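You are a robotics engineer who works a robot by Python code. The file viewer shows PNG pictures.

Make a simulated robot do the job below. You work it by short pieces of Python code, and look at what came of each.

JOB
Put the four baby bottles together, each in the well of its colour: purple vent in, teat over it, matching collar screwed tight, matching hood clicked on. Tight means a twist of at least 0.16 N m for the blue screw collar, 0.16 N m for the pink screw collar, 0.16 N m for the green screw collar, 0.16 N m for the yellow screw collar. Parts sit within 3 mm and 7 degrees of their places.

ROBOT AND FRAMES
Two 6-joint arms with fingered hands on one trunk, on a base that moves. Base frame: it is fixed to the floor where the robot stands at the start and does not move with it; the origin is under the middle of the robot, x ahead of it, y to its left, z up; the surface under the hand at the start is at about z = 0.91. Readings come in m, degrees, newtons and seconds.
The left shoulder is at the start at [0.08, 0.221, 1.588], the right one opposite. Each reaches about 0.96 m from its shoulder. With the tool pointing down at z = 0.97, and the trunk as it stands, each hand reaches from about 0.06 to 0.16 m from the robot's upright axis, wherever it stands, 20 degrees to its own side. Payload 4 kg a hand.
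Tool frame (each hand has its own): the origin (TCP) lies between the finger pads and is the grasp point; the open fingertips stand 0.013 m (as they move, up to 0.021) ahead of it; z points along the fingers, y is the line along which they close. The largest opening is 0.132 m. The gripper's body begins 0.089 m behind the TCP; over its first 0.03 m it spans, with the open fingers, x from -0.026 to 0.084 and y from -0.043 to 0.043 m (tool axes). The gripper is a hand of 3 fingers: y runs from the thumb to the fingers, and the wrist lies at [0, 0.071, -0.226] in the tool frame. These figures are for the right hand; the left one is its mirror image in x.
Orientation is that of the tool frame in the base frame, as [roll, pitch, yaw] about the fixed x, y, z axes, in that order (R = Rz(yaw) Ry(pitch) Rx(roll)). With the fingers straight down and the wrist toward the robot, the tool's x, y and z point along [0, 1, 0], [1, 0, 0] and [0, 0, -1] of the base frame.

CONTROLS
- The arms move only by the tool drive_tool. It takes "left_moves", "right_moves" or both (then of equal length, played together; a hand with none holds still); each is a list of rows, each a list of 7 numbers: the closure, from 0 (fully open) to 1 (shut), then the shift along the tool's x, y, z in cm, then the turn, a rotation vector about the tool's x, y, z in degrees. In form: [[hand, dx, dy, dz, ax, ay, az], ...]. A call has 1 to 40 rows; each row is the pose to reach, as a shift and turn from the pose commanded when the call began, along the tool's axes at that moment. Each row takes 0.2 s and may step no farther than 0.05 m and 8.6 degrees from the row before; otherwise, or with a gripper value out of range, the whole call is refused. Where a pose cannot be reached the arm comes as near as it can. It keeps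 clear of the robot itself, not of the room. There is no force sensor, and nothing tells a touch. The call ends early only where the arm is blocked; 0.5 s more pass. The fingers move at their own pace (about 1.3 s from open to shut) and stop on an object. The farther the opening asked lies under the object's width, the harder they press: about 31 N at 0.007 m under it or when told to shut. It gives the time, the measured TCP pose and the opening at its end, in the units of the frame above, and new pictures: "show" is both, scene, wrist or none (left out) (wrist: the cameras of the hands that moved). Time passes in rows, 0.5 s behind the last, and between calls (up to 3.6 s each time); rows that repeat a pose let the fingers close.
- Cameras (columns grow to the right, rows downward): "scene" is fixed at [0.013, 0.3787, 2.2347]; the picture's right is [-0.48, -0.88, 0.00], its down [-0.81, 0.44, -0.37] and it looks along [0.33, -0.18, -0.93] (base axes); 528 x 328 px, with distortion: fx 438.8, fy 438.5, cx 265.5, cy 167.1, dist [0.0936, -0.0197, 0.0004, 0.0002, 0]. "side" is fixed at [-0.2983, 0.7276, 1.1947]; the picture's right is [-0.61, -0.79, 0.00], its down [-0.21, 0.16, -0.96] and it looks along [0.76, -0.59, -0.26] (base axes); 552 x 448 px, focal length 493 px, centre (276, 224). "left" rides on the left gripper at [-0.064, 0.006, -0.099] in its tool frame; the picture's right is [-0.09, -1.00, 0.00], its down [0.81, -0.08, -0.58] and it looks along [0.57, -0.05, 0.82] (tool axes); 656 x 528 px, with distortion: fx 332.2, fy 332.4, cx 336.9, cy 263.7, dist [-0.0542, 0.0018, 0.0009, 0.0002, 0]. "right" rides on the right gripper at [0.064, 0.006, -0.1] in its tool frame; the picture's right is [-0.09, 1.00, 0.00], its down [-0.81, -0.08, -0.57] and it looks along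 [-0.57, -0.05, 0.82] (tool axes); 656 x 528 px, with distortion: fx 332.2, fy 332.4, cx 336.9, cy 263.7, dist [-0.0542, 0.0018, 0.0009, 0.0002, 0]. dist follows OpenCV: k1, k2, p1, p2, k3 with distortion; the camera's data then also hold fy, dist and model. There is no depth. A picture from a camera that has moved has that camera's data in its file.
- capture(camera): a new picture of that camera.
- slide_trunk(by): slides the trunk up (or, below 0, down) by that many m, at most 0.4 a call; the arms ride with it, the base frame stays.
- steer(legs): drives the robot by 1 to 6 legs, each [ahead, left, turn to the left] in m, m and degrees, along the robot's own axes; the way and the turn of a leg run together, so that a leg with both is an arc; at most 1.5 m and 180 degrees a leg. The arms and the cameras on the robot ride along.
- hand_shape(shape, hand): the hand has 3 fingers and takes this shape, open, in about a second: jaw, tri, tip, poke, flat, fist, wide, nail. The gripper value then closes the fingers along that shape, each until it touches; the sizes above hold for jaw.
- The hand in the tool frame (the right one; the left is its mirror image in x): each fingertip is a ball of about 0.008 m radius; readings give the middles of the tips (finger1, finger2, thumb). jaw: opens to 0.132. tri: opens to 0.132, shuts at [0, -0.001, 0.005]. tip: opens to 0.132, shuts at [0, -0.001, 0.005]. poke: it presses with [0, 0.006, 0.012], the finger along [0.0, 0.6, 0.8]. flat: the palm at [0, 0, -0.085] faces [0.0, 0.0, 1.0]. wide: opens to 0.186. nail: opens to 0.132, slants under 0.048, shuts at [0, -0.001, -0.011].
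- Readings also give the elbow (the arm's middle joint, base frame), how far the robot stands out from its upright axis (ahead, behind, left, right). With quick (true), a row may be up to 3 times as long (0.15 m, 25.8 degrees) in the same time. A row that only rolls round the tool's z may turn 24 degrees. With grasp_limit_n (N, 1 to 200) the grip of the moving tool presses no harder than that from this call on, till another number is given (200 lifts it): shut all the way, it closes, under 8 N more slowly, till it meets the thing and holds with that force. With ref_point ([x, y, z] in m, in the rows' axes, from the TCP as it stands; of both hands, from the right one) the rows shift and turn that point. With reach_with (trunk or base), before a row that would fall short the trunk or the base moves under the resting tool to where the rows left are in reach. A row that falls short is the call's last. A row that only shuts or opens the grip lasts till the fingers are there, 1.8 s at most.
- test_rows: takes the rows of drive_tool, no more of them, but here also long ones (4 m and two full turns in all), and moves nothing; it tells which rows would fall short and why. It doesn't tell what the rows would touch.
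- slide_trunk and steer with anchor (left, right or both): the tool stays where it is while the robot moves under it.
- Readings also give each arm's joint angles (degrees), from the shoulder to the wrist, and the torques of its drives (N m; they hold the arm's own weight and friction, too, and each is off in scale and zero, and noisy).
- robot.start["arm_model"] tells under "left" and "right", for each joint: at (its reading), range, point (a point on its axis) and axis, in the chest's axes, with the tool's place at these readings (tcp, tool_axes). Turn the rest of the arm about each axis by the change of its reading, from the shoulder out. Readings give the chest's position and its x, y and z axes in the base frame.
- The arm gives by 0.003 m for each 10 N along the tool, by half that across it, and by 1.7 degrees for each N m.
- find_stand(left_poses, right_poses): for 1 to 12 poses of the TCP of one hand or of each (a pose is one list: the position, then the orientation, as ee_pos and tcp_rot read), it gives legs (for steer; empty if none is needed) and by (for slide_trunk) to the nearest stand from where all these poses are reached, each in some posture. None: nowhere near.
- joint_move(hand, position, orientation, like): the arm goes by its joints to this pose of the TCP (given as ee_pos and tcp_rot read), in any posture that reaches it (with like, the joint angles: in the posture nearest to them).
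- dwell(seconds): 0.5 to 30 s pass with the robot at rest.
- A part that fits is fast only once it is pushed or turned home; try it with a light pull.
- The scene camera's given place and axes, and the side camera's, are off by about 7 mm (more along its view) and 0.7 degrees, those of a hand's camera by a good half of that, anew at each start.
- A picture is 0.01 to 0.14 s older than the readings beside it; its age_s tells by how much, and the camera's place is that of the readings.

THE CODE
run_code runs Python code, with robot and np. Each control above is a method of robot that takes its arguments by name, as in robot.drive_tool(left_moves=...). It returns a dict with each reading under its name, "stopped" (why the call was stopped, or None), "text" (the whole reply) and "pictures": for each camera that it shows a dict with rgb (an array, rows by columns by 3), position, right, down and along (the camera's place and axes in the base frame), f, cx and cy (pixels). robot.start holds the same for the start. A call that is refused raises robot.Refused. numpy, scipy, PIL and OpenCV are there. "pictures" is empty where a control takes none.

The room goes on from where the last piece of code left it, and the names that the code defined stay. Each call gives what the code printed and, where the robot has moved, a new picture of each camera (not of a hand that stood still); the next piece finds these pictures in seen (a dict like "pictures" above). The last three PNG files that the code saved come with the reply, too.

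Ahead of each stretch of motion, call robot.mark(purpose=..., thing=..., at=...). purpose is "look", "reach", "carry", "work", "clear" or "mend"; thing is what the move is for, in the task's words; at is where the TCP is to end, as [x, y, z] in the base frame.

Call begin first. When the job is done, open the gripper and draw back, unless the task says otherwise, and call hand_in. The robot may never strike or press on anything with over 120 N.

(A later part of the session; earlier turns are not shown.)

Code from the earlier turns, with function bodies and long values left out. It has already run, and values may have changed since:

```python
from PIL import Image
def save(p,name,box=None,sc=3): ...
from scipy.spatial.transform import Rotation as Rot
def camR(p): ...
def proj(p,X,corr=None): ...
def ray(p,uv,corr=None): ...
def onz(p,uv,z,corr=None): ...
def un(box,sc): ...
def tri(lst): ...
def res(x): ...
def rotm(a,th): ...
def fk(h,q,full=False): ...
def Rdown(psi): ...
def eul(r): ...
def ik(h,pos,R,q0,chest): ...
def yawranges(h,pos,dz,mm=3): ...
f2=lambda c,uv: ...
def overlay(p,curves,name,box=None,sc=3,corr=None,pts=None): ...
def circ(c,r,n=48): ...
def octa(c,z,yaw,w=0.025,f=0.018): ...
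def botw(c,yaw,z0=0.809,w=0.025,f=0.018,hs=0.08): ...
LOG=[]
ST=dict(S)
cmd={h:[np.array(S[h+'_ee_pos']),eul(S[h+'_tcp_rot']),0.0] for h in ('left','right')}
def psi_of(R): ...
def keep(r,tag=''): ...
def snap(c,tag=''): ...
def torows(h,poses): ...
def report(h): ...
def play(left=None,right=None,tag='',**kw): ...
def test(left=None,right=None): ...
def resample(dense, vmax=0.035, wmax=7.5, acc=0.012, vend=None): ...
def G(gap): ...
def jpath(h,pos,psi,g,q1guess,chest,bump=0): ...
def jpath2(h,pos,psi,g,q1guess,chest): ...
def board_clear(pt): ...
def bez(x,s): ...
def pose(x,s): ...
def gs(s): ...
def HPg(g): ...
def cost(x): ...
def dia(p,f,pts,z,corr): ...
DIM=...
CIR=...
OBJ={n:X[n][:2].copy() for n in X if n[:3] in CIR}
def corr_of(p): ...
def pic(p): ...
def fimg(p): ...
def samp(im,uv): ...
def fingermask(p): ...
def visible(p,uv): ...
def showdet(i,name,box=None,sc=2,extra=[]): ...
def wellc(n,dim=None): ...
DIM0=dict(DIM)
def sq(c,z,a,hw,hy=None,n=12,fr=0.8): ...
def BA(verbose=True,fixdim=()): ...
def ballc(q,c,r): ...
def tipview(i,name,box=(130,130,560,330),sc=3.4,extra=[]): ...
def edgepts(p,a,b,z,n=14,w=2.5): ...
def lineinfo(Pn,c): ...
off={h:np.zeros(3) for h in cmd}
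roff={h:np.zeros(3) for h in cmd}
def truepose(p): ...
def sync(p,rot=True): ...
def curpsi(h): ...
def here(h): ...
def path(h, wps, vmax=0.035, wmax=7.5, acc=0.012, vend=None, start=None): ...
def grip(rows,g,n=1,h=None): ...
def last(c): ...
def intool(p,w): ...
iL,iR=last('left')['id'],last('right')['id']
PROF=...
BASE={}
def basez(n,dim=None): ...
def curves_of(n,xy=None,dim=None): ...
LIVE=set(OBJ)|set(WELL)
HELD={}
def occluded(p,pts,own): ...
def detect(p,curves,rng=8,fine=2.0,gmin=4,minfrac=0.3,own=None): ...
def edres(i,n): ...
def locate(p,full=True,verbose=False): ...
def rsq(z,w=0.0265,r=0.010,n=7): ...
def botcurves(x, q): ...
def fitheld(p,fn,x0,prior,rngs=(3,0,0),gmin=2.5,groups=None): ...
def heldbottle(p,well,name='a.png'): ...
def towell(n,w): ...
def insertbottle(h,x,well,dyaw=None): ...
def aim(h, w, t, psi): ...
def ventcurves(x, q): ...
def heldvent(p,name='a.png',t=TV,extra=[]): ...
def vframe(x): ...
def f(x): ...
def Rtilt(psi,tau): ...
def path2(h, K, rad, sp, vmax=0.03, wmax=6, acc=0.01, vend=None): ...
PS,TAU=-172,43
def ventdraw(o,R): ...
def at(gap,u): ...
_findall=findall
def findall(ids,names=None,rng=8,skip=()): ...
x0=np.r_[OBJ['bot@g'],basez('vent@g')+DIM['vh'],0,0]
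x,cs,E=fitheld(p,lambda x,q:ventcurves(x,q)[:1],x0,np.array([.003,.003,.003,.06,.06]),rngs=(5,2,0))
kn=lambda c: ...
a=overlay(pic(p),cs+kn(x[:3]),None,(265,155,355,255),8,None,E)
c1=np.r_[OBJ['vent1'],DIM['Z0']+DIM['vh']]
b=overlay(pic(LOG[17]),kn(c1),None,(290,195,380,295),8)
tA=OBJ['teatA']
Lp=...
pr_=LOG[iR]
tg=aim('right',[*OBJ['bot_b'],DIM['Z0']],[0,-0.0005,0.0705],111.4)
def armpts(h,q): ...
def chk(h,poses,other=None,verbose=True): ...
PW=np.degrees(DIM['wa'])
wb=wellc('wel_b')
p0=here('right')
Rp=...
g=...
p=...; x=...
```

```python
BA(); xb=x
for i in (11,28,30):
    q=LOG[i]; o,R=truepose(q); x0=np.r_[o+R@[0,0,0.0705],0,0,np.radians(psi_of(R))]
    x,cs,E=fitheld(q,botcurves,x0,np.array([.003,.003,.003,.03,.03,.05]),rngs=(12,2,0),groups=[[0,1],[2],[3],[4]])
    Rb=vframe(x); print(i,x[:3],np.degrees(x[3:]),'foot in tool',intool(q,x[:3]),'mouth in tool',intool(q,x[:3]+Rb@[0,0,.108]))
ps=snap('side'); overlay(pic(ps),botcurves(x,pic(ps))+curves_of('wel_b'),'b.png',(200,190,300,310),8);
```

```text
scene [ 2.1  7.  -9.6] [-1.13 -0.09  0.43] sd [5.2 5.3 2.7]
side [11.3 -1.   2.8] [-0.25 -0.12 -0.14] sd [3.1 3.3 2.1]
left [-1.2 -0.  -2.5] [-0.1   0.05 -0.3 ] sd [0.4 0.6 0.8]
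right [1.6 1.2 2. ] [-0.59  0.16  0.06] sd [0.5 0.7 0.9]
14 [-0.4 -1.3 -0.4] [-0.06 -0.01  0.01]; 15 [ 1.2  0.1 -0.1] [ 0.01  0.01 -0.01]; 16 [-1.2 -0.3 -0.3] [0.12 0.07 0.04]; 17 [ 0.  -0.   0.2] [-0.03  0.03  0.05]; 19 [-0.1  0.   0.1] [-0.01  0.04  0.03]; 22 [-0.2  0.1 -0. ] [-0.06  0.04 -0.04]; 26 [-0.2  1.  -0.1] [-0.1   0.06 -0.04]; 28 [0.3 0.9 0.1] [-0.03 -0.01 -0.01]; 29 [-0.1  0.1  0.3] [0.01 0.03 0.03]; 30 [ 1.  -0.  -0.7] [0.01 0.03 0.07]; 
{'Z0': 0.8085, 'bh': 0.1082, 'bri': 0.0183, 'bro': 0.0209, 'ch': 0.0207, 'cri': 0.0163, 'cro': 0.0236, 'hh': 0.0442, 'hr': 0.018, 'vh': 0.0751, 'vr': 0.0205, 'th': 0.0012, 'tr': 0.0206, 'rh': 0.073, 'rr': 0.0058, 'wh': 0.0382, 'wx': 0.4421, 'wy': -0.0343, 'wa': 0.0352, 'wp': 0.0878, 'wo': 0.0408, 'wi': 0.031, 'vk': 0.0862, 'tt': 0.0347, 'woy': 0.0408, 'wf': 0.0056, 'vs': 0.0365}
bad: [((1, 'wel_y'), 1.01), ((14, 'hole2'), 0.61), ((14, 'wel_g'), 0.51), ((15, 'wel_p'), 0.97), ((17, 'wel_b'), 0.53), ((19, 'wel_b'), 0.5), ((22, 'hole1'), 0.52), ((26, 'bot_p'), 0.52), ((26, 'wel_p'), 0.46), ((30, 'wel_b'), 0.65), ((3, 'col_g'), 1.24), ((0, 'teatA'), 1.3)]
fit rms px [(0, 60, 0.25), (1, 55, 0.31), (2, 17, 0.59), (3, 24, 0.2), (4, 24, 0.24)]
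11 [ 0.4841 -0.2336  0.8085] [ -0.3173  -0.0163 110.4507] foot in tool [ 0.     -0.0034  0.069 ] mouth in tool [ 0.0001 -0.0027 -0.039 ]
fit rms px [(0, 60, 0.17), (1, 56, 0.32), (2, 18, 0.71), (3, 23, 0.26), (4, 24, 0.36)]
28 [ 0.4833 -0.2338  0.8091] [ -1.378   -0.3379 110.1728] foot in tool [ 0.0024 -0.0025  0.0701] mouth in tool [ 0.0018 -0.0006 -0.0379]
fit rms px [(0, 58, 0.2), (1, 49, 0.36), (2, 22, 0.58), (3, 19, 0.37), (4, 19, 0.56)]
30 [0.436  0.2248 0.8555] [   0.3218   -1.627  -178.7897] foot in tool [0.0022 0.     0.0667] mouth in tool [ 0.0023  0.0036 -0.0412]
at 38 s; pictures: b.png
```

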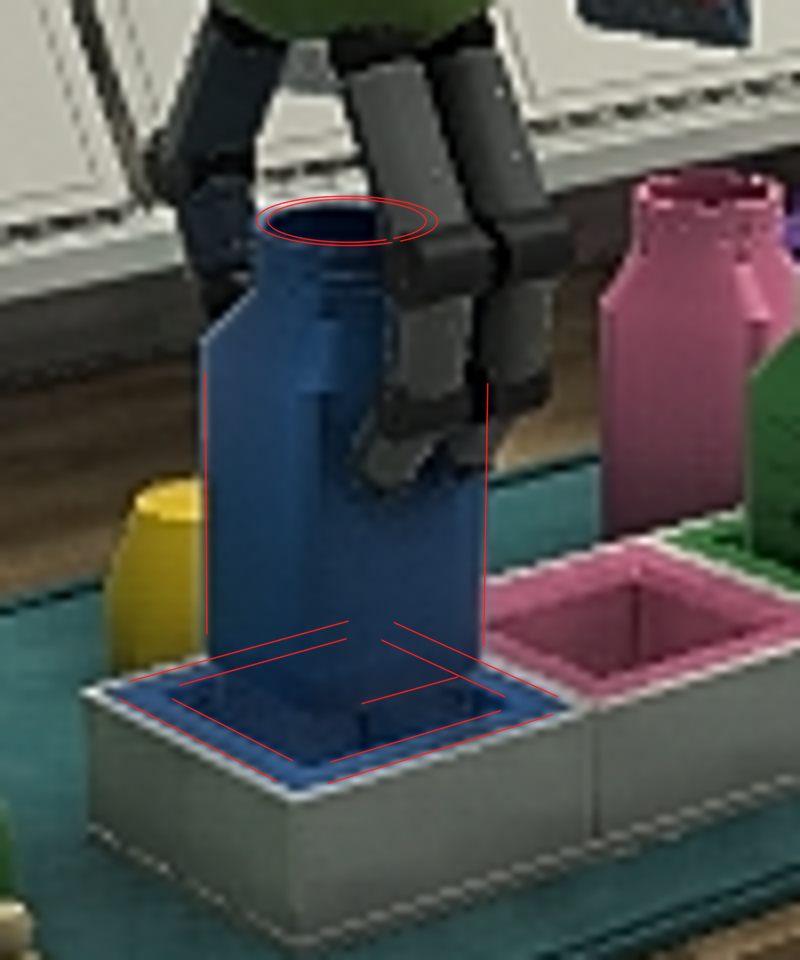

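```python
for q in LOG:
    if q['cam'] in('left','right'):
        o,R=q[q['cam']+'_pose']; print(q['id'],q['cam'],np.round(1e3*R.T@(q['position']-o),1),np.round(R.T@q['along'],4),np.round(R.T@q['right'],4))
save(np.hstack([LOG[28]['rgb'][100:390,200:460],LOG[30]['rgb'][100:390,200:460]]),'a.png',None,2.8)
```

```text
1 right [ 64.3   5.4 -99.7] [-0.5711 -0.054   0.8192] [-0.0942  0.9956 -0.0001]
2 left [ -64.5    5.8 -100.4] [ 0.5731 -0.0548  0.8176] [-0.0944 -0.9955 -0.0006]
5 right [  64.9    6.1 -101.2] [-0.5743 -0.0513  0.8171] [-0.0919  0.9958 -0.002 ]
6 left [-63.    5.9 -98.6] [ 0.5705 -0.053   0.8196] [-0.0928 -0.9957  0.0003]
7 left [-64.7   5.6 -98.6] [ 0.5725 -0.0534  0.8182] [-0.0916 -0.9958 -0.0008]
8 right [ 63.2   6.3 -99.4] [-0.5732 -0.0524  0.8177] [-0.0926  0.9957 -0.0011]
11 right [ 64.1   5.6 -98.8] [-0.5727 -0.0538  0.818 ] [-0.0917  0.9958  0.0014]
12 left [-63.5   6.7 -98.8] [ 0.573  -0.0537  0.8178] [-0.0933 -0.9956 -0.    ]
13 left [-63.2   7.2 -99.4] [ 0.5732 -0.0544  0.8175] [-0.0944 -0.9955 -0.    ]
14 left [-65.7   5.6 -99. ] [ 0.5724 -0.0532  0.8183] [-0.0925 -0.9958 -0.0001]
15 left [-64.5   8.2 -98.5] [ 0.5713 -0.0545  0.819 ] [-0.0945 -0.9955 -0.0002]
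16 left [-64.9   6.5 -99.1] [ 0.5747 -0.0526  0.8167] [-0.091  -0.9959 -0.0003]
17 left [-64.4   6.2 -99.4] [ 0.5719 -0.0557  0.8184] [-0.0921 -0.9958 -0.0033]
19 left [-64.3   6.1 -99.3] [ 0.5723 -0.0549  0.8182] [-0.092  -0.9958 -0.0023]
21 left [-64.3   6.1 -99.3] [ 0.5723 -0.0549  0.8182] [-0.092  -0.9958 -0.0023]
22 left [-64.1   7.  -99.2] [ 0.5733 -0.0524  0.8176] [-0.0925 -0.9957  0.001 ]
24 left [-64.6   5.7 -99.2] [ 0.5732 -0.0528  0.8178] [-0.0927 -0.9957  0.0006]
26 left [-62.7   6.6 -97.8] [ 0.5727 -0.0531  0.818 ] [-0.0922 -0.9958  0.    ]
28 right [ 65.    4.6 -97.9] [-0.5728 -0.0528  0.8179] [-0.093   0.9956 -0.0009]
29 left [-63.3   5.9 -98.7] [ 0.5724 -0.0532  0.8183] [-0.0926 -0.9957 -0.    ]
30 right [  65.1    7.9 -100.9] [-0.573  -0.0561  0.8176] [-0.0933  0.9957  0.003 ]
at 38 s; pictures: a.png
```

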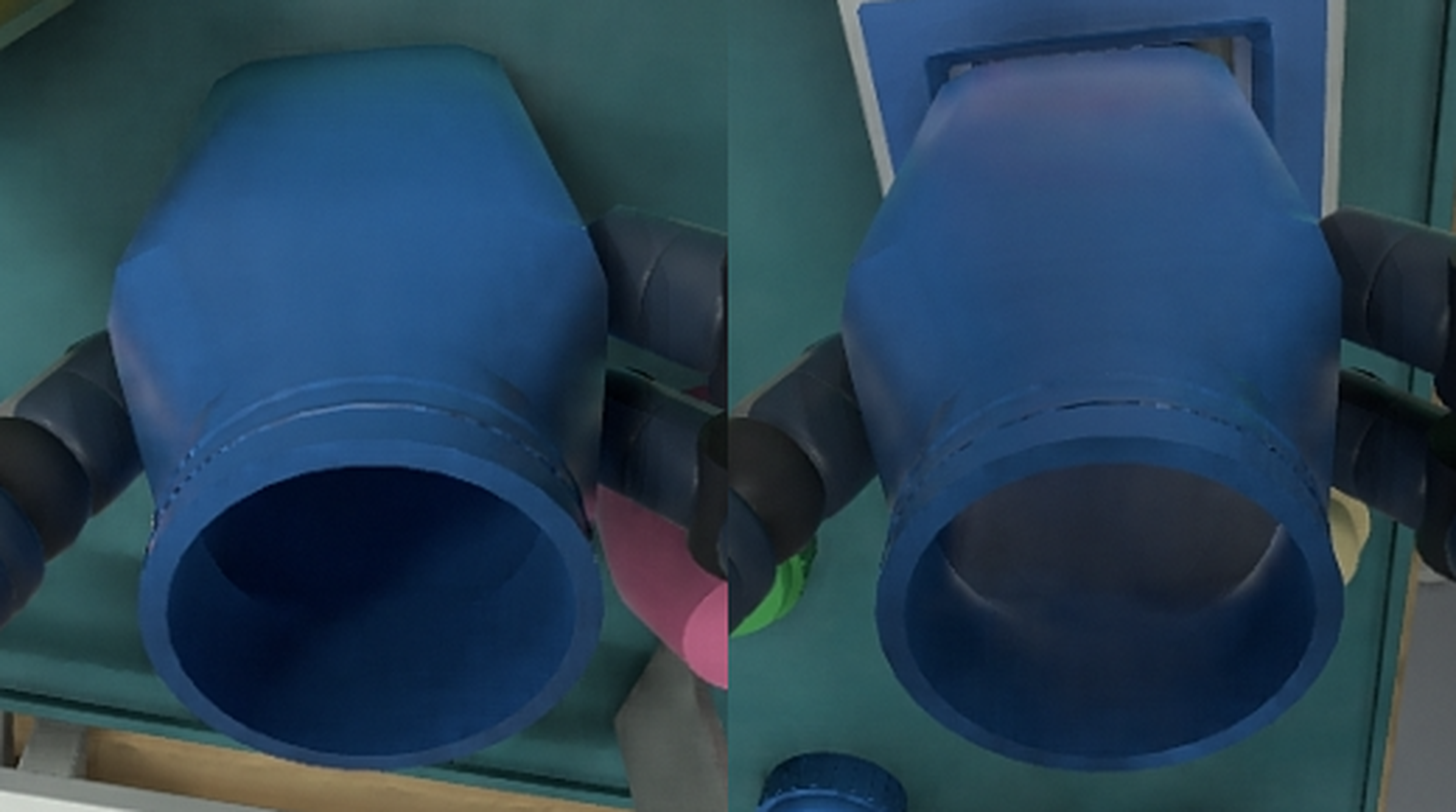

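```python
MT={}
for h in ('left','right'):
    L=[q for q in LOG if q['cam']==h]
    MT[h]=(np.mean([q[h+'_pose'][1].T@(q['position']-q[h+'_pose'][0]) for q in L],0),Rot.from_matrix([q[h+'_pose'][1].T@camR(q) for q in L]).mean().as_matrix())
print({h:MT[h][0] for h in MT})
MT['left']=(np.array([-0.0642,0.0061,-0.0992]),MT['left'][1]); MT['right']=(np.array([0.0642,0.006,-0.0997]),MT['right'][1])
def fuse(q):
    h=q['cam']
    if h not in MT or q.get('fused'): return
    o,R=q[h+'_pose']; R2=camR(q)@MT[h][1].T; Rm=Rot.from_matrix([R,R2]).mean().as_matrix(); o2=q['position']-Rm@MT[h][0]; om=(o+o2)/2
    Rc=Rm@MT[h][1]; q[h+'_pose']=(om,Rm); q.update(position=om+Rm@MT[h][0],right=Rc[:,0],down=Rc[:,1],along=Rc[:,2],fused=True)
for q in LOG: fuse(q)
_keep=keep
def keep(r,tag=''):
    n=len(LOG); _keep(r,tag)
    for q in LOG[n:]: fuse(q)
    return r
BA(False);BA(); Z0=DIM['Z0']
for i in (12,14,15,11,28,30):
    q=LOG[i]; o,R=truepose(q); x0=np.r_[o+R@[0,0,0.0705],0,0,np.radians(psi_of(R))]
    x,cs,E=fitheld(q,botcurves,x0,np.array([.003,.003,.003,.03,.03,.05]),rngs=(12,2,0),groups=[[0,1],[2],[3],[4]])
    Rb=vframe(x); print(i,x[:3],np.degrees(x[3:]),'foot in tool',intool(q,x[:3]),'grip level in tool',intool(q,x[:3]+Rb@[0,0,.066]))
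xb=x; sync(LOG[30]); sync(LOG[29]); print(wellc('wel_b')-xb[:2])
```

```text
{'left': array([-0.0641,  0.0064, -0.099 ]), 'right': array([ 0.0644,  0.006 , -0.0997])}
scene [  2.1   7.  -10. ] [-1.12 -0.08  0.43] sd [5.2 5.3 2.7]
side [11.3 -1.3  2.8] [-0.24 -0.12 -0.14] sd [3.1 3.2 2.1]
left [-1.3  0.2 -2.7] [-0.1   0.04 -0.3 ] sd [0.4 0.6 0.8]
right [1.5 1.4 1.6] [-0.6   0.16  0.06] sd [0.5 0.7 0.9]
14 [-0.1 -0.4 -0.3] [-0.06 -0.    0.01]; 15 [ 0.3  0.3 -0.4] [0.04 0.02 0.04]; 16 [-1.4 -0.3 -0.1] [0.07 0.05 0.  ]; 17 [0.1 0.3 0.4] [0.03 0.01 0.04]; 19 [-0.   0.2  0.3] [0.02 0.04 0.03]; 22 [-0.4 -0.  -0.1] [-0.08  0.05 -0.06]; 26 [ 0.4  0.4 -0.5] [-0.09  0.08 -0.05]; 28 [ 0.3  0.2 -0.7] [-0.01 -0.01 -0.02]; 29 [0.3 0.1 0.3] [0.01 0.03 0.03]; 30 [ 0.4 -0.4 -0.1] [ 0.02 -0.03  0.07]; 
{'Z0': 0.8089, 'bh': 0.1082, 'bri': 0.0183, 'bro': 0.0209, 'ch': 0.0208, 'cri': 0.0162, 'cro': 0.0235, 'hh': 0.0443, 'hr': 0.018, 'vh': 0.0751, 'vr': 0.0205, 'th': 0.0013, 'tr': 0.0206, 'rh': 0.0731, 'rr': 0.0058, 'wh': 0.0382, 'wx': 0.4422, 'wy': -0.0343, 'wa': 0.0352, 'wp': 0.0878, 'wo': 0.0408, 'wi': 0.031, 'vk': 0.0863, 'tt': 0.0347, 'woy': 0.0408, 'wf': 0.0056, 'vs': 0.0365}
bad: [((1, 'wel_y'), 1.01), ((14, 'hole2'), 0.61), ((14, 'wel_g'), 0.51), ((15, 'wel_p'), 0.97), ((17, 'wel_b'), 0.5), ((19, 'wel_b'), 0.47), ((22, 'hole1'), 0.52), ((26, 'bot_p'), 0.52), ((26, 'wel_p'), 0.48), ((30, 'wel_b'), 0.63), ((3, 'col_g'), 1.23), ((0, 'teatA'), 1.3)]
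fit rms px [(0, 60, 0.17), (1, 53, 0.32), (2, 24, 0.28), (3, 24, 0.7), (4, 24, 0.32)]
12 [0.4246 0.4291 0.809 ] [   0.1855    0.1513 -108.7767] foot in tool [-0.      0.0006  0.0696] grip level in tool [-0.0001  0.0008  0.0036]
fit rms px [(0, 32, 0.29), (1, 31, 0.32), (2, 15, 0.23), (3, 11, 0.44), (4, 8, 0.29)]
14 [0.4409 0.0587 0.8561] [   2.5073   -0.0999 -185.1783] foot in tool [-0.0059 -0.0004  0.0658] grip level in tool [-0.0033 -0.0002 -0.0002]
fit rms px [(0, 40, 0.21), (1, 36, 0.59), (2, 19, 0.39), (3, 21, 0.26), (4, 6, 1.37)]
15 [0.4379 0.0552 0.8153] [   0.2087    0.0883 -181.4787] foot in tool [-0.0004  0.0004  0.0678] grip level in tool [0.0002 0.0003 0.0018]
fit rms px [(0, 60, 0.25), (1, 55, 0.32), (2, 17, 0.59), (3, 24, 0.2), (4, 24, 0.24)]
11 [ 0.4841 -0.2336  0.8089] [ -0.3213  -0.0205 110.4252] foot in tool [ 0.0002 -0.0029  0.0677] grip level in tool [ 0.0003 -0.0026  0.0017]
fit rms px [(0, 50, 0.21), (1, 35, 0.27), (2, 9, 3.5), (3, 23, 0.29), (4, 24, 0.29)]
28 [ 0.4834 -0.233   0.8094] [ -0.9875  -0.27   110.7884] foot in tool [ 0.0014 -0.0005  0.0681] grip level in tool [0.0011 0.0002 0.0021]
fit rms px [(0, 58, 0.21), (1, 48, 0.37), (2, 23, 0.62), (3, 21, 0.38), (4, 20, 0.54)]
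30 [0.4362 0.2248 0.8559] [   0.3388   -1.643  -179.3247] foot in tool [ 0.0014 -0.0015  0.0676] grip level in tool [0.0015 0.0005 0.0016]
right true [0.4348 0.2259 0.9235] off mm [-2.6 -2.4  3.3] rot [-0.01  0.07  0.15]
left true [0.4903 0.5442 0.8618] off mm [-2.1 -1.3  1.8] rot [-0.13 -0.13  0.01]
[-0.0033  0.0041]
at 38 s; pictures: none, as the robot has not moved
```

```python
def moveheld(h,pt,Q,targets,vend=0.002,acc=0.012):
    # carry the held thing's point pt (true place now) through targets [(xyz,speed)], turned by Q on the first leg
    p0,R0,g=cmd[h]; o=p0+off[h]; rv=Rot.from_matrix(Q).as_rotvec(); D=[]; a=np.array(pt,float)
    for k,(b,v) in enumerate(targets):
        b=np.array(b,float)
        for s in np.linspace(0,1,20)[(1 if k else 0):]:
            Qs=Rot.from_rotvec(rv*(s if k==0 else 1)).as_matrix(); D.append((a+s*(b-a)+Qs@(o-pt)-off[h],Qs@R0,g,v))
        a=b
    return resample(D,0.035,7.5,acc,vend)
def insertbottle(h,x,well):
    c=wellc(well); dyaw=(DIM['wa']-x[5]+np.pi/4)%(np.pi/2)-np.pi/4; Q=rotm([0,0,1],dyaw)@vframe(x).T; zt=DIM['Z0']+DIM['wh']
    return moveheld(h,x[:3],Q,[([*c,max(zt+0.002,x[2]-0.005)],0.005),([*c,zt-0.008],0.006),([*c,DIM['Z0']+DIM['wf']-0.0003],0.012)])
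Rp=insertbottle('right',xb,'wel_b'); print(len(Rp))
r=play(right=Rp,tag='inb',show='wrist'); p=last('right'); locate(p,False); x=heldbottle(p,'wel_b')
```

```text
7
right pos [0.4326 0.2319 0.8834] psi -176.80 err mm [-3.4 -0.9  4.9] deg [-0.04 -0.08  0.06] gap 0.0489 q [-57.4, 25.4, 0.0, 58.6, -34.4, -63.7, -115.6] tq [-1.21, 17.5, 1.86, 7.37, 0.0, 0.74, 0.41]
pic 32 PC [ 1.  -0.4 -0.5] [ 0.11  0.02 -0.01] used ['col_b', 'hood_b', 'hood_g', 'teatA', 'wel_b', 'wel_p'] dropped []
right true [0.4333 0.2317 0.8828] off mm [-2.7 -1.   4.4] rot [ 0.04 -0.08 -0.03]
fit rms px [(0, 29, 0.29), (1, 22, 0.37), (2, 22, 0.19), (3, 5, 2.79), (4, 24, 0.15)]
foot [0.436  0.2338 0.816 ] tilt [ 2.54 -2.09] yaw 1.63 in tool [-0.002  -0.0047  0.0668] well [0.4329 0.2289] d mm [-3.1 -4.9] well yaw 2.016207711534151
at 40 s; pictures: scene, right, side, a.png
```

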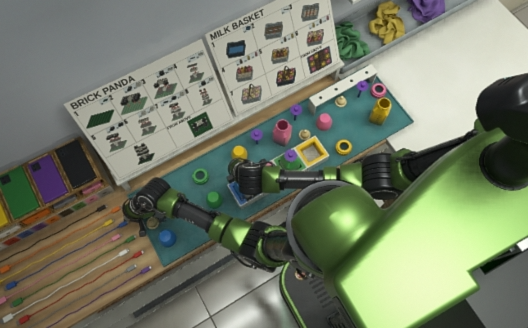

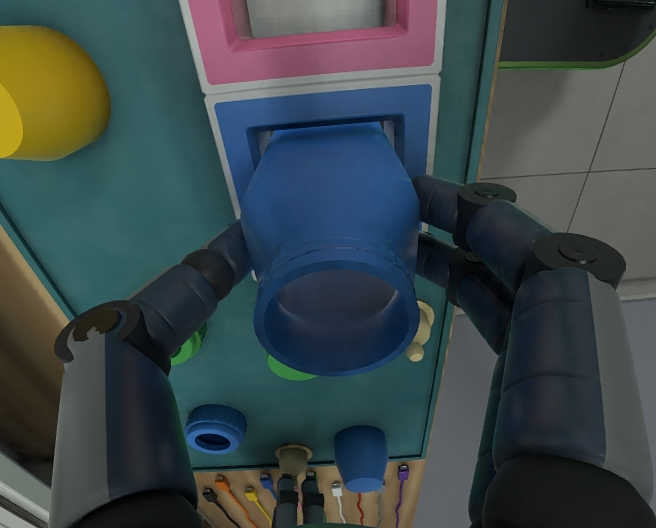

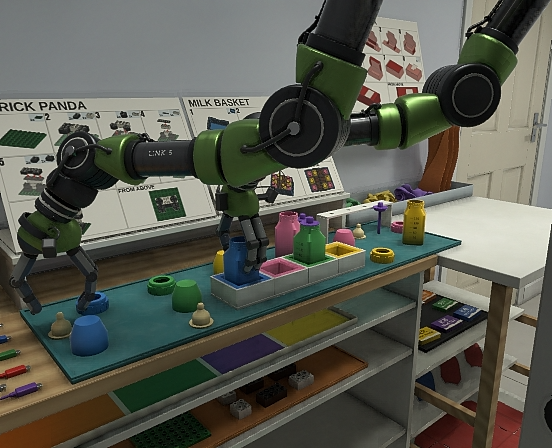

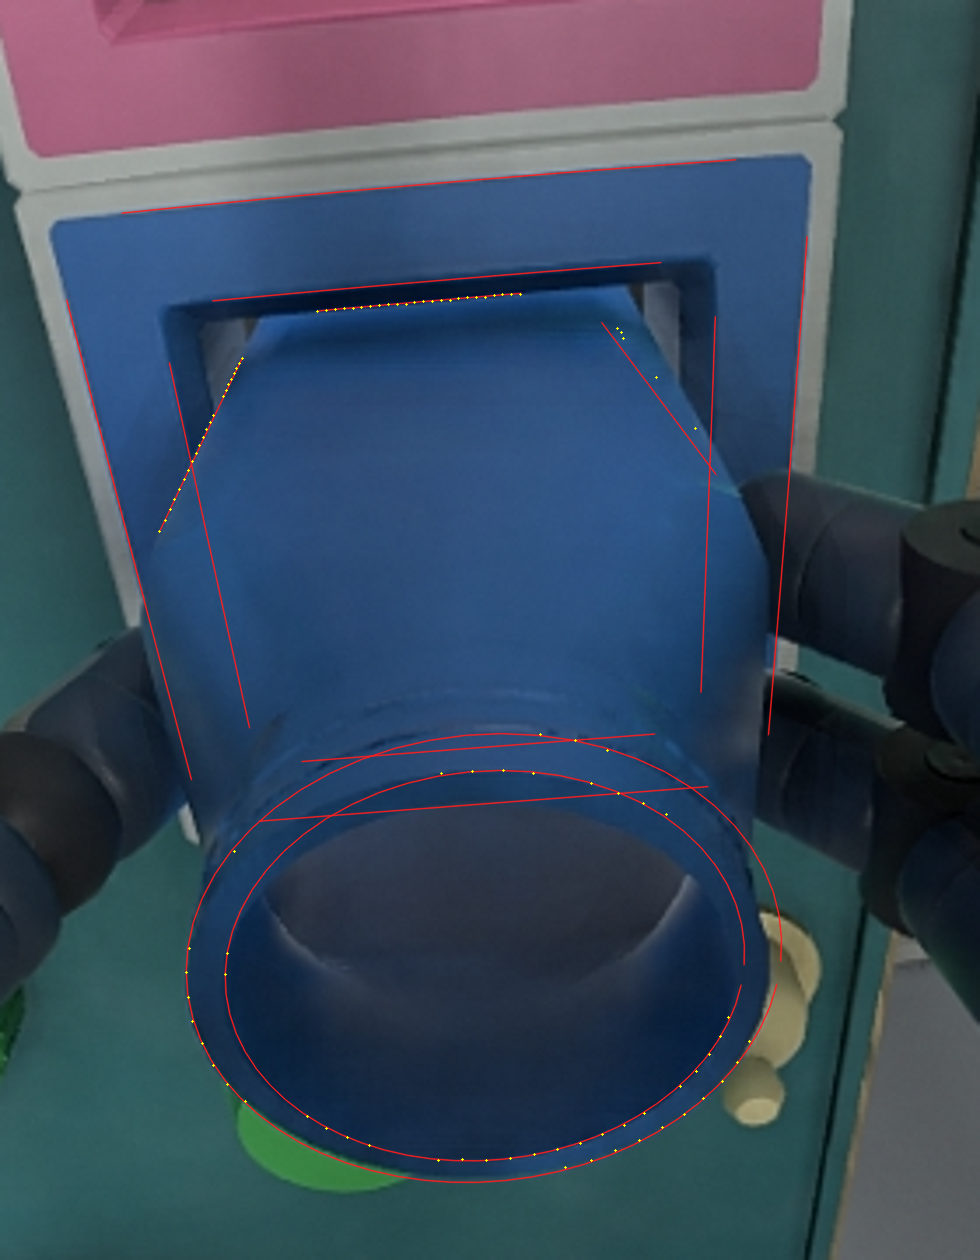

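```python
def release(h,gap,dz=-0.0005,n=1):
    p0,R0,g=cmd[h]; return [(p0+[0,0,dz],R0,G(gap))]*(n+1)
def addbottle(c):
    OBJ['bot@'+c]=wellc('wel_'+c); BASE['bot@'+c]=('wf',); LIVE.add('bot@'+c); LIVE.discard('wel_'+c)
p0=here('right'); bp=OBJ['bot_p']; rel=release('right',0.07)
Rp=rel+path('right',[([p0[0],p0[1],0.965],182,0.07,0.03),([*bp,0.975],126,0.07,0.03),([*bp,0.945],126,0.07)],start=rel[-1],vmax=0.045)
if chk('right',Rp):
    robot.mark(purpose='reach',thing='pink baby bottle (after letting go of the blue one)',at=[*bp,0.879])
    r=play(right=Rp,tag='overp',show='wrist'); HELD.pop('right'); addbottle('b'); p=last('right'); locate(p); showdet(p['id'],'a.png')
```

```text
right 17 rows; joint margin 20 at 14 arm gap 0.044 q end [-35.  23.   0.  71. -40. -93. -94.]
right pos [0.548  0.0207 0.9436] psi 126.10 err mm [-3.7 -1.9  3. ] deg [0.2  0.04 0.07] gap 0.0687 q [-34.9, 21.6, 0.0, 74.3, -39.9, -93.8, -94.6] tq [-0.47, 15.88, 0.44, 7.03, -0.54, 0.24, 0.24]
pic 33 PC [0.5 0.2 0. ] [-0.02  0.02 -0.05] used ['bot_p', 'teatC', 'vent2', 'vent3', 'vent@g', 'wel_p'] dropped []
right true [0.5481 0.0209 0.9434] off mm [-3.5 -1.7  2.7] rot [0.18 0.09 0.01]
at 45 s; pictures: scene, right, side, a.png
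```

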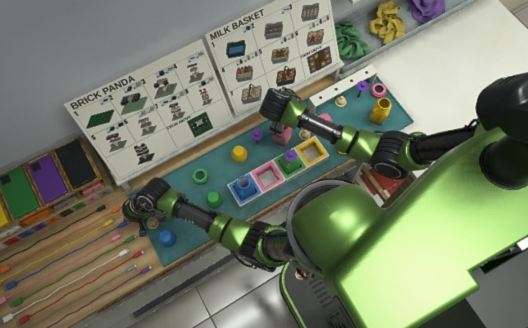

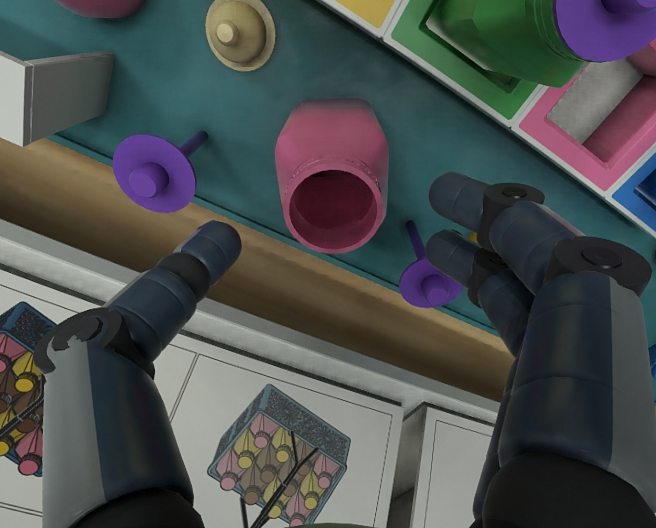

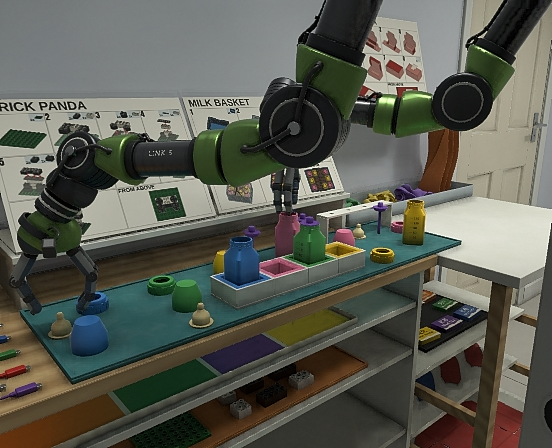

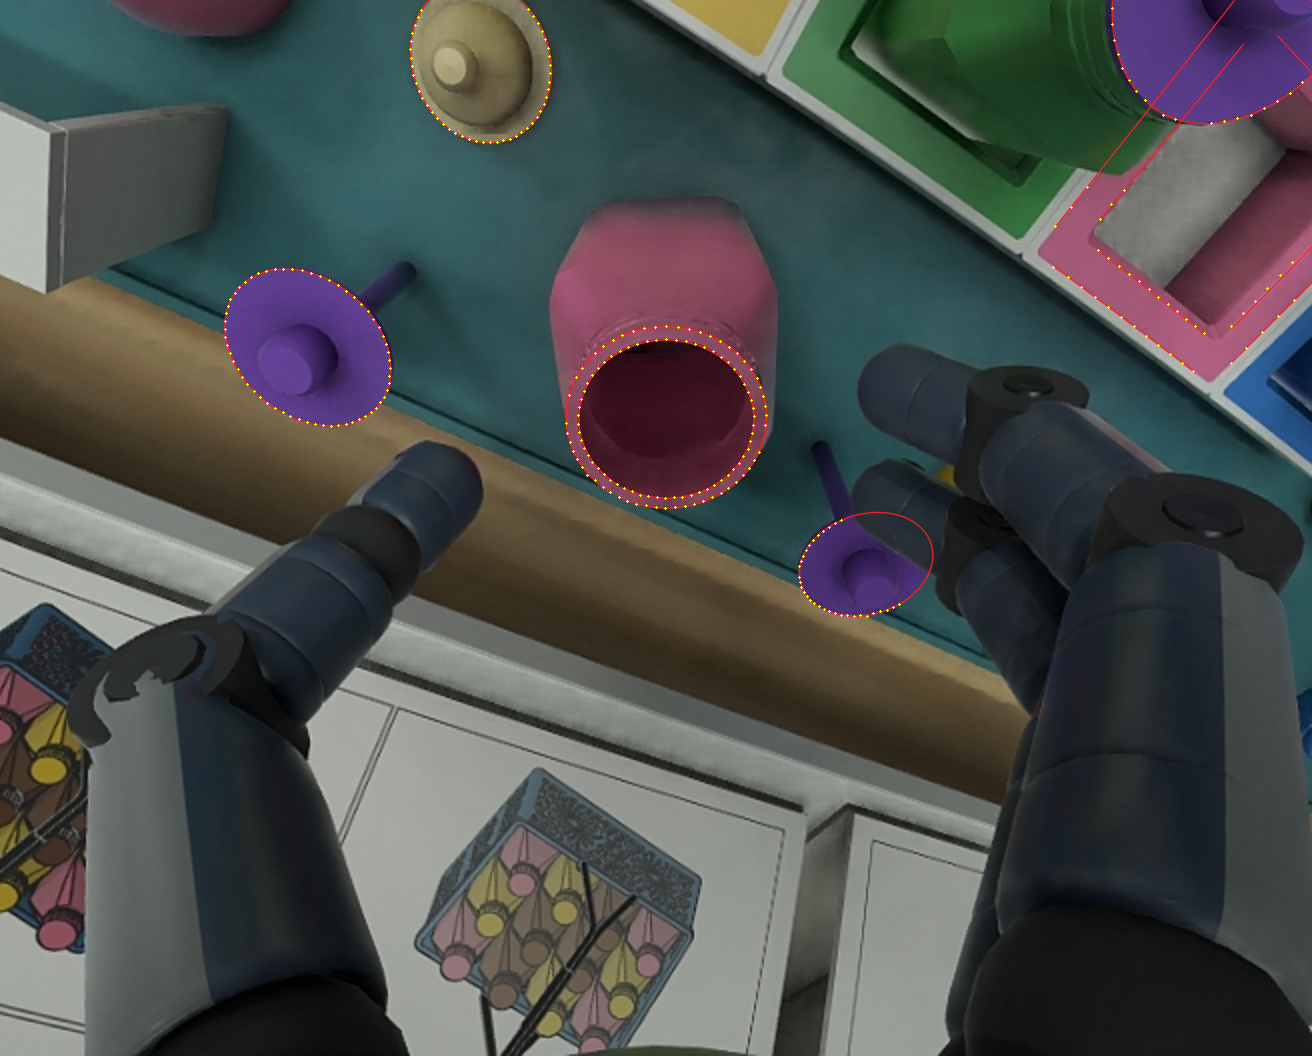

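```python
def standing(p,n,yaw):
    x0=np.r_[OBJ[n],DIM['Z0'],0,0,np.radians(yaw)]
    x,cs,E=fitheld(p,botcurves,x0,np.array([.001,.001,.0005,.002,.002,.1]),rngs=(2,0,0),groups=[[0,1],[2],[3],[4]]); print(n,x[:3],np.degrees(x[5])); return x
def heldbottle(p,well,name='a.png',t=(0,0,0.069)):
    o,R=truepose(p); x0=np.r_[o+R@t,0,0,np.radians(psi_of(R))]; pr=np.array([.003,.003,.003,.03,.03,.05])
    x,cs,E=fitheld(p,lambda x,q:botcurves(x,q)[:2],x0,np.array([.003,.003,.003,.002,.002,.002]),rngs=(14,2),groups=[[0,1]])
    x,cs,E=fitheld(p,botcurves,x,pr,rngs=(2,0,0),groups=[[0,1],[2],[3],[4]])
    print('foot',x[:3],'tilt',np.round(np.degrees(x[3:5]),2),'yaw',round(np.degrees(x[5])%90,2),'in tool',intool(p,x[:3]),'d mm',np.round(1e3*(wellc(well)-x[:2]),1))
    overlay(pic(p),cs+curves_of(well),name,(200,40,480,400),3,None,E); return x
x=standing(p,'bot_p',125); ya=np.degrees(x[5])
tg=aim('right',[*x[:2],DIM['Z0']],[0,0,0.069],ya)
Rp=path('right',[(tg+[0,0,0.04],ya,0.069,0.01),(tg,ya,0.067)],vmax=0.022,vend=0.002); Rp=grip(Rp,1.0,1)
if chk('right',Rp) and abs(ya-125)<5:
    r=play(right=Rp,tag='gripp',grasp_limit_n=15); LIVE.discard('bot_p'); HELD['right']=('bot',np.array([0,0,0.069]))
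    wp=wellc('wel_p'); p0=here('right')
    Rp=path('right',[([p0[0],p0[1],0.992],ya+3,None,0.035),([0.492,0.125,0.995],165,None,0.04),([*wp,0.985],180+PW,None,0.025),([*wp,0.923],180+PW,None)],vmax=0.04)
    if chk('right',Rp) and 0.046<ST['right_finger_gap']<0.054:
        robot.mark(purpose='carry',thing='pink baby bottle',at=[*wp,0.883])
        r=play(right=Rp,tag='overp',show='wrist'); p=last('right'); locate(p); x=heldbottle(p,'wel_p')
```

```text
fit rms px [(0, 60, 0.1), (1, 53, 0.23), (2, 24, 0.42), (3, 24, 0.26), (4, 21, 0.35)]
bot_p [0.5486 0.021  0.8095] 123.93142981482241
right 7 rows; joint margin 23 at 0 arm gap 0.229 q end [-35.  25.   0.  57. -40. -85. -84.]
right pos [0.5502 0.0208 0.8777] psi 123.90 err mm [-1.9 -1.9  2.4] deg [-0.04  0.06 -0.02] gap 0.0495 q [-35.1, 23.8, 0.0, 60.0, -40.3, -86.0, -85.1] tq [-1.34, 17.27, 2.09, 6.69, -0.37, 0.03, 0.15]
right 18 rows; joint margin 19 at 4 arm gap 0.115 q end [ -51.   13.    0.   83.  -31.  -70. -127.]
right pos [0.4362 0.1411 0.9218] psi -178.20 err mm [-3.2 -1.7  1.5] deg [ 0.18  0.19 -0.12] gap 0.0495 q [-51.7, 11.6, 0.0, 85.0, -31.3, -71.0, -126.6] tq [-0.7, 12.65, 1.26, 7.65, -0.49, 0.56, 0.18]
pic 34 PC [0.1 0.  0. ] [-0.03  0.01  0.03] used ['bot@b', 'col_b', 'col_g', 'hood_b', 'hood_g', 'hood_y', 'teatA', 'teatB', 'vent2', 'wel_p'] dropped []
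right true [0.4359 0.1415 0.9226] off mm [-3.5 -1.3  2.3] rot [0.13 0.16 0.01]
fit rms px [(0, 58, 0.27), (1, 55, 0.26)]
fit rms px [(0, 59, 0.23), (1, 52, 0.37), (2, 22, 0.76), (3, 19, 0.42), (4, 24, 0.42)]
foot [0.4362 0.1411 0.8538] tilt [ 0.09 -0.54] yaw 1.02 in tool [ 0.0004 -0.0004  0.0688] d mm [-0.4  0.1]
at 52 s; pictures: scene, right, side, a.png
```

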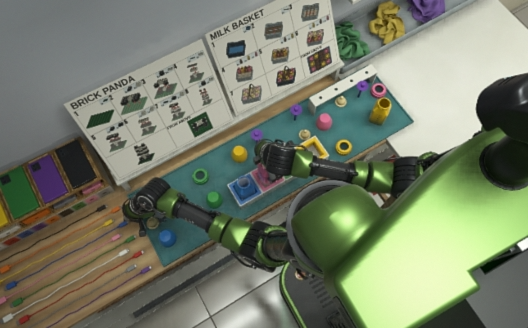

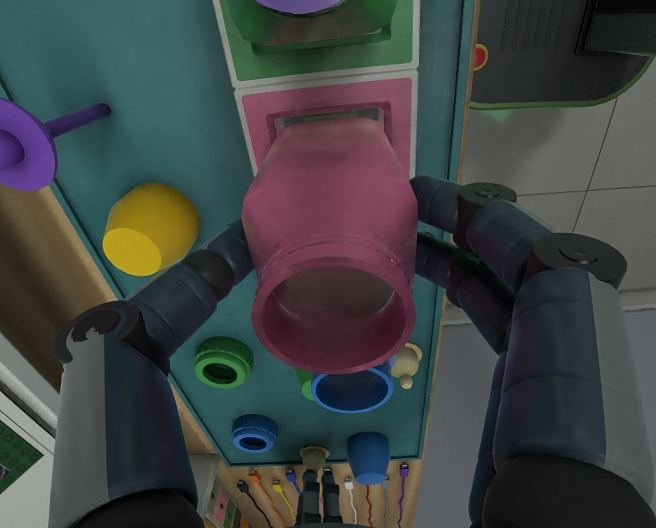

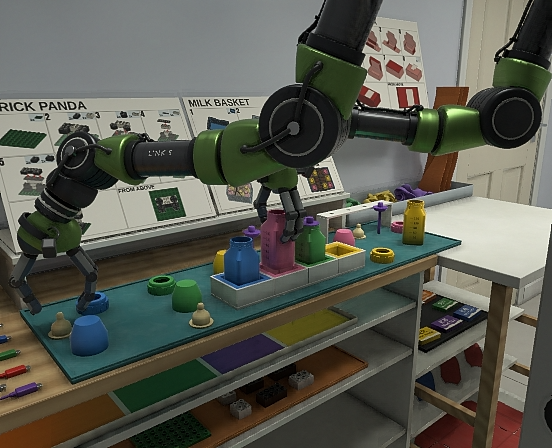

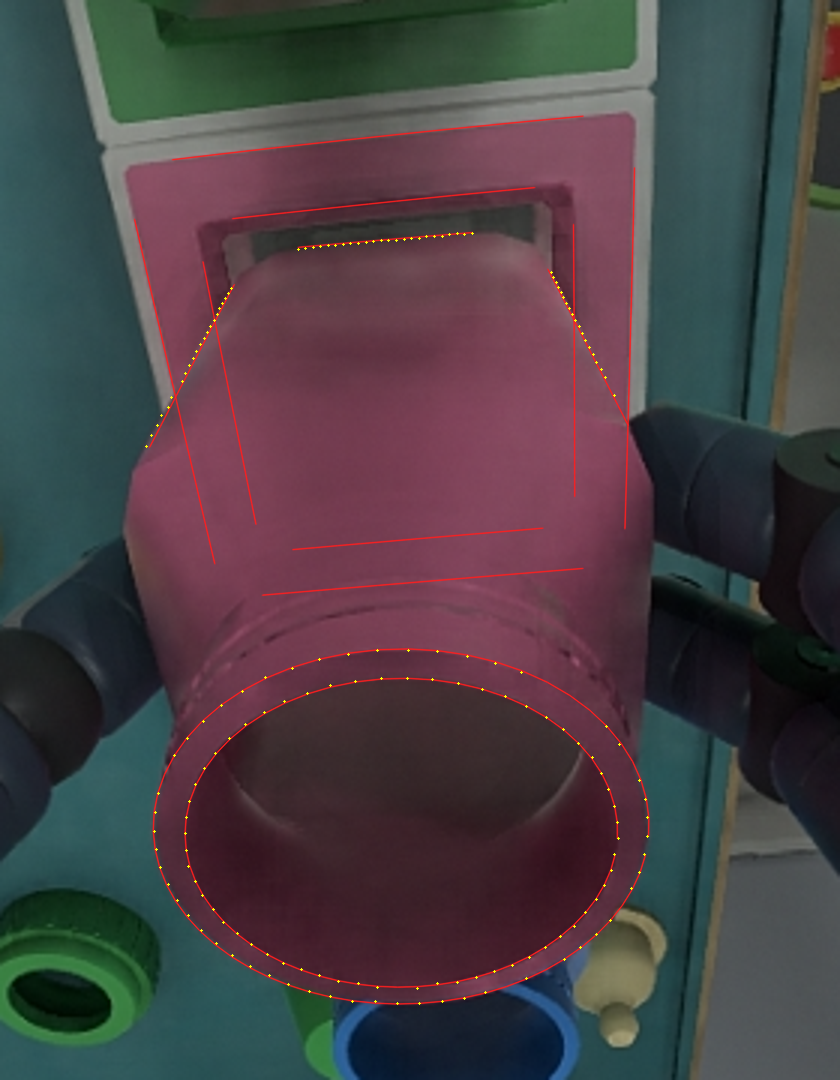

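```python
Rp=insertbottle('right',x,'wel_p'); r=play(right=Rp,tag='inp')
p0=here('right'); v=OBJ['vent3']; rel=release('right',0.07); TK=-2.5; KN=np.array([0,0.0027,0.0133])
def aimk(w,psi): return np.array(w)-Rtilt(psi,TK)@[0,KN[1],0.0045]+[0,0,KN[2]-0.0045]
if abs(p0[2]-ST['right_ee_pos'][2])<0.004:
    tg=aimk([*v,DIM['Z0']+DIM['vh']],130); sv_cmd=cmd['right']; cmd['right']=list(rel[-1])
    Rp=rel+path2('right',[[*p0,182,0,G(0.07)],[p0[0],p0[1],0.97,182,0,G(0.07)],[0.52,0.04,0.975,153,-1,G(0.045)],[tg[0],tg[1],0.96,130,TK,G(0.023)],[tg[0],tg[1],tg[2]+0.022,130,TK,G(0.023)]],[0,.025,.04,.025,0],[0,.03,.045,.045,.025],vmax=0.045,wmax=7.5,acc=0.012); cmd['right']=sv_cmd
    if chk('right',Rp):
        robot.mark(purpose='reach',thing='purple vent (after letting go of the pink bottle)',at=list(tg))
        r=play(right=Rp,tag='overv3',show='wrist'); HELD.pop('right'); addbottle('p'); p=last('right'); locate(p,verbose=True); tipview(p['id'],'a.png',(200,100,460,330),4.5,curves_of('vent3')[:0]); print(intool(p,[*OBJ['vent3'],DIM['Z0']+DIM['vh']]),ST['right_fingertips'])
```

```text
right pos [0.4367 0.1415 0.8826] psi -177.20 err mm [-2.9 -1.5  1.5] deg [ 0.07 -0.25 -0.12] gap 0.0495 q [-51.5, 12.0, 0.0, 78.1, -32.2, -65.1, -124.0] tq [-0.89, 13.62, 1.52, 8.06, -0.46, 0.45, 0.08]
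right 15 rows; joint margin 29 at 11 arm gap 0.116 q end [ -23.   23.    0.   68.  -36.  -81. -105.]
right pos [ 0.5934 -0.0602  0.9205] psi 130.78 err mm [-3.1 -1.5  3.5] deg [ 0.03  0.   -0.12] gap 0.0233 q [-23.6, 21.4, 0.0, 71.2, -36.0, -82.0, -105.6] tq [-0.82, 17.0, 1.72, 6.82, -0.52, 0.21, 0.14]
scene [  2.    7.1 -10.1] [-1.12 -0.08  0.42] sd [5.2 5.3 2.6]
side [11.4 -1.3  2.7] [-0.24 -0.12 -0.14] sd [3.1 3.2 2.1]
left [-1.3  0.2 -2.8] [-0.1   0.04 -0.3 ] sd [0.4 0.6 0.8]
right [1.4 1.4 1.4] [-0.6   0.16  0.07] sd [0.4 0.6 0.8]
19 [-0.   0.2  0.2] [0.01 0.   0.02]; 22 [-0.5 -0.   0.1] [-0.08  0.08 -0.05]; 26 [ 0.4  0.3 -0.4] [-0.09  0.08 -0.04]; 28 [ 0.2  0.3 -0.7] [-0.01 -0.01 -0.  ]; 29 [0.3 0.1 0.2] [0.   0.01 0.03]; 30 [ 0.1 -0.3 -0.2] [ 0.02 -0.03  0.07]; 32 [ 0.6 -0.3 -0.4] [ 0.08  0.01 -0.01]; 33 [0.6 0.2 0. ] [-0.02  0.01 -0.07]; 34 [ 0.1  0.  -0. ] [-0.02  0.01  0.03]; 35 [-0.3  0.   0.3] [-0.01  0.05 -0.04]; 
{'Z0': 0.809, 'bh': 0.1082, 'bri': 0.0183, 'bro': 0.0209, 'ch': 0.0208, 'cri': 0.0162, 'cro': 0.0236, 'hh': 0.0442, 'hr': 0.018, 'vh': 0.0751, 'vr': 0.0205, 'th': 0.0013, 'tr': 0.0206, 'rh': 0.0731, 'rr': 0.0059, 'wh': 0.0382, 'wx': 0.4421, 'wy': -0.0344, 'wa': 0.0354, 'wp': 0.0878, 'wo': 0.0409, 'wi': 0.031, 'vk': 0.0863, 'tt': 0.0347, 'woy': 0.0408, 'wf': 0.006, 'vs': 0.0344}
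bad: [((1, 'wel_y'), 1.02), ((14, 'hole2'), 0.62), ((14, 'wel_g'), 0.54), ((15, 'wel_p'), 0.96), ((17, 'wel_b'), 0.59), ((19, 'wel_b'), 0.58), ((22, 'hole1'), 0.54), ((26, 'bot_p'), 0.52), ((26, 'wel_p'), 0.49), ((30, 'wel_b'), 0.61), ((33, 'wel_p'), 0.51), ((34, 'wel_p'), 0.54), ((3, 'col_g'), 1.23), ((0, 'teatA'), 1.3)]
pic 35 PC [-0.3  0.   0.3] [-0.01  0.05 -0.04] used ['hole1', 'hood_y', 'teatC', 'vent3'] dropped []
right true [ 0.5936 -0.0596  0.9205] off mm [-2.9 -0.9  3.5] rot [ 0.02  0.08 -0.13]
[0.0003 0.0013 0.0366] [[0.0121, 0.0204, 0.0052], [-0.0118, 0.0194, 0.0062], [0.0003, -0.0211, 0.0038]]
at 57 s; pictures: scene, right, side, a.png
```

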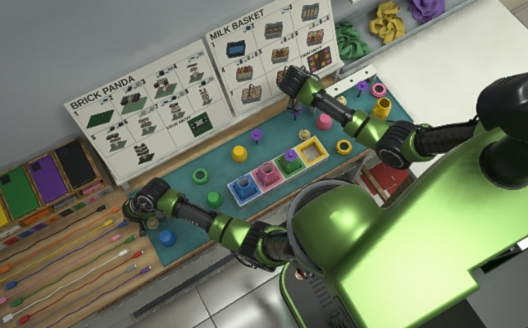

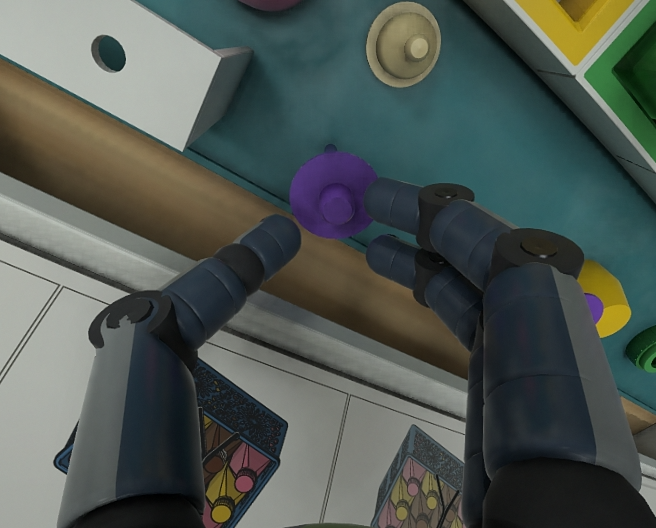

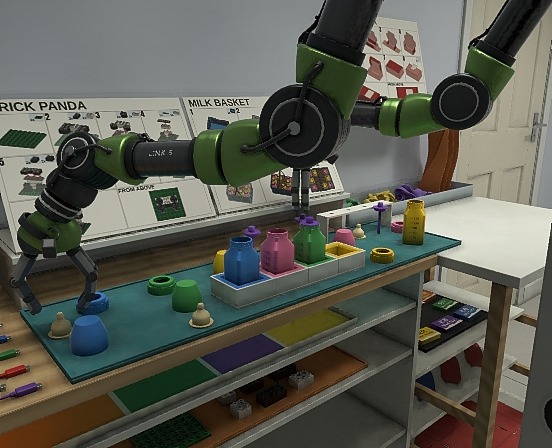

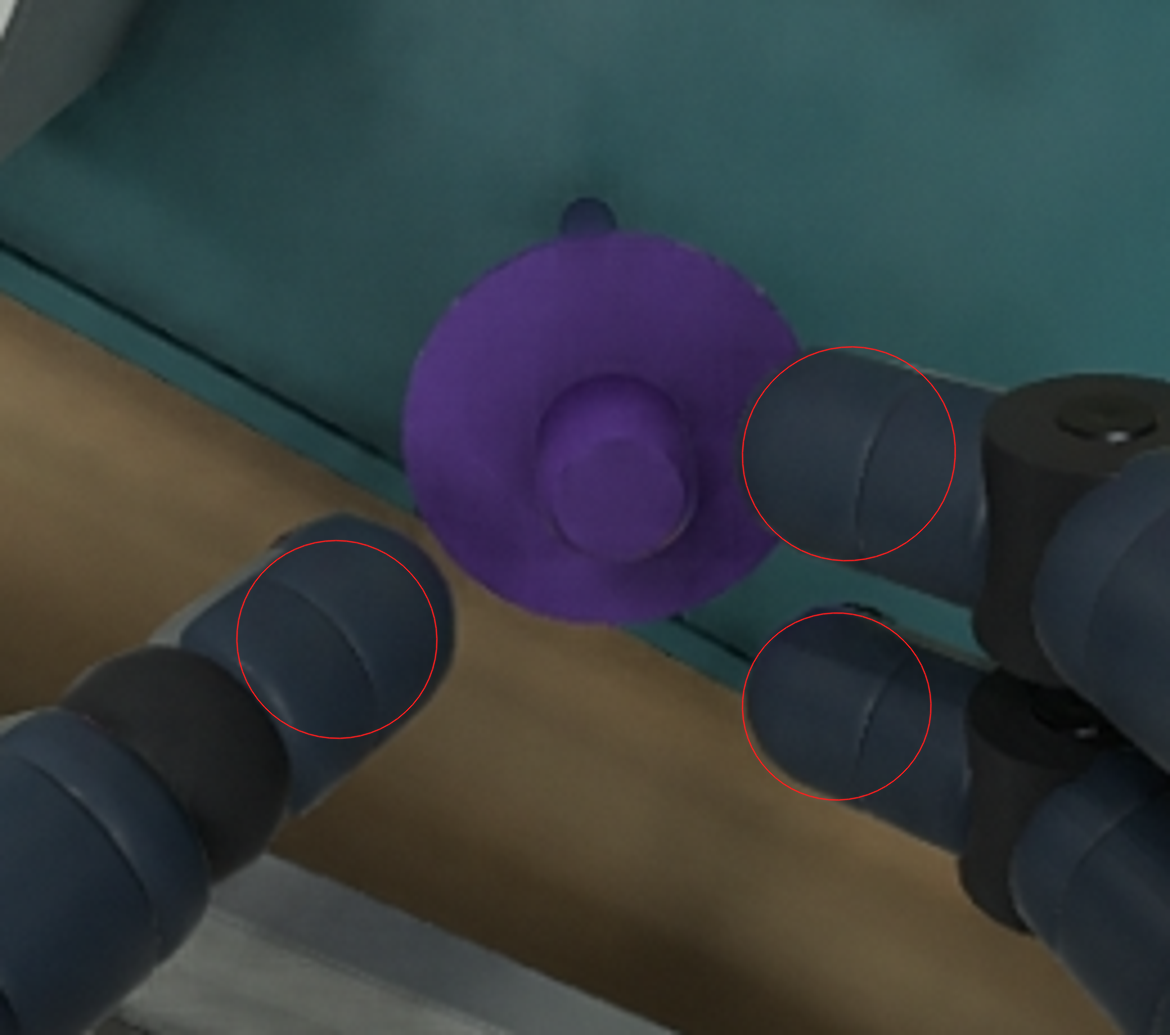

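```python
TK=-1.0; KN=np.array([0,0.003,0.0132])
def aimk(w,psi): return np.array(w)-Rtilt(psi,TK)@KN
def lin(h,tg,R,gap=None,v=0.01,vend=0.002,via=None):
    p0,R0,g0=cmd[h]; g=g0 if gap is None else G(gap); Rc=Rot.from_rotvec(-roff[h]).as_matrix()@R; rv=Rot.from_matrix(Rc@R0.T).as_rotvec(); b=np.array(tg)-off[h]; D=[]
    for s in np.linspace(0,1,40):
        f=min(1,s/via) if via else s; f=f*f*(3-2*f) if via else f
        D.append((np.r_[p0[:2]+f*(b-p0)[:2],p0[2]+s*(b-p0)[2]],Rot.from_rotvec(f*rv).as_matrix()@R0,g0+f*(g-g0),v))
    return resample(D,0.035,7.5,0.012,vend)
def ventin(p,n):
    # the vent's disc from this picture alone, at its known height
    x0=np.r_[OBJ[n],basez(n)+DIM['vh'],0,0]
    x,cs,E=fitheld(p,lambda x,q:ventcurves(x,q)[:1],x0,np.array([.003,.003,.0003,.002,.002]),rngs=(3,0)); print(n,'disc',x[:3],'in tool',intool(p,x[:3])); return x[:3]
w=ventin(p,'vent3'); Rp=lin('right',aimk(w,130)+[0,0,0.0008],Rtilt(130,TK),via=0.5)
r=play(right=Rp,tag='atv3',show='wrist'); p=last('right'); locate(p,False); w=ventin(p,'vent3'); tipview(p['id'],'a.png',(240,140,440,310),5.5);
```

```text
fit rms px [(0, 44, 0.23)]
vent3 disc [ 0.591  -0.0579  0.8842] in tool [0.0005 0.0013 0.0364]
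right pos [ 0.5933 -0.0611  0.8989] psi 130.50 err mm [-2.7 -1.6  4.3] deg [0.09 0.14 0.37] gap 0.0236 q [-24.1, 21.1, 0.0, 67.8, -37.9, -78.8, -102.0] tq [0.17, 15.97, 2.21, 6.11, -0.42, 0.4, 0.15]
pic 36 PC [ 0.5 -0.8 -0.2] [ 0.31  0.4  -0.15] used ['hole1', 'teatC', 'vent3'] dropped []
right true [ 0.5937 -0.0616  0.8987] off mm [-2.3 -2.2  4.1] rot [0.41 0.49 0.15]
fit rms px [(0, 30, 0.23)]
vent3 disc [ 0.591  -0.0579  0.8844] in tool [-0.0004  0.0042  0.0144]
at 58 s; pictures: scene, right, side, a.png
```

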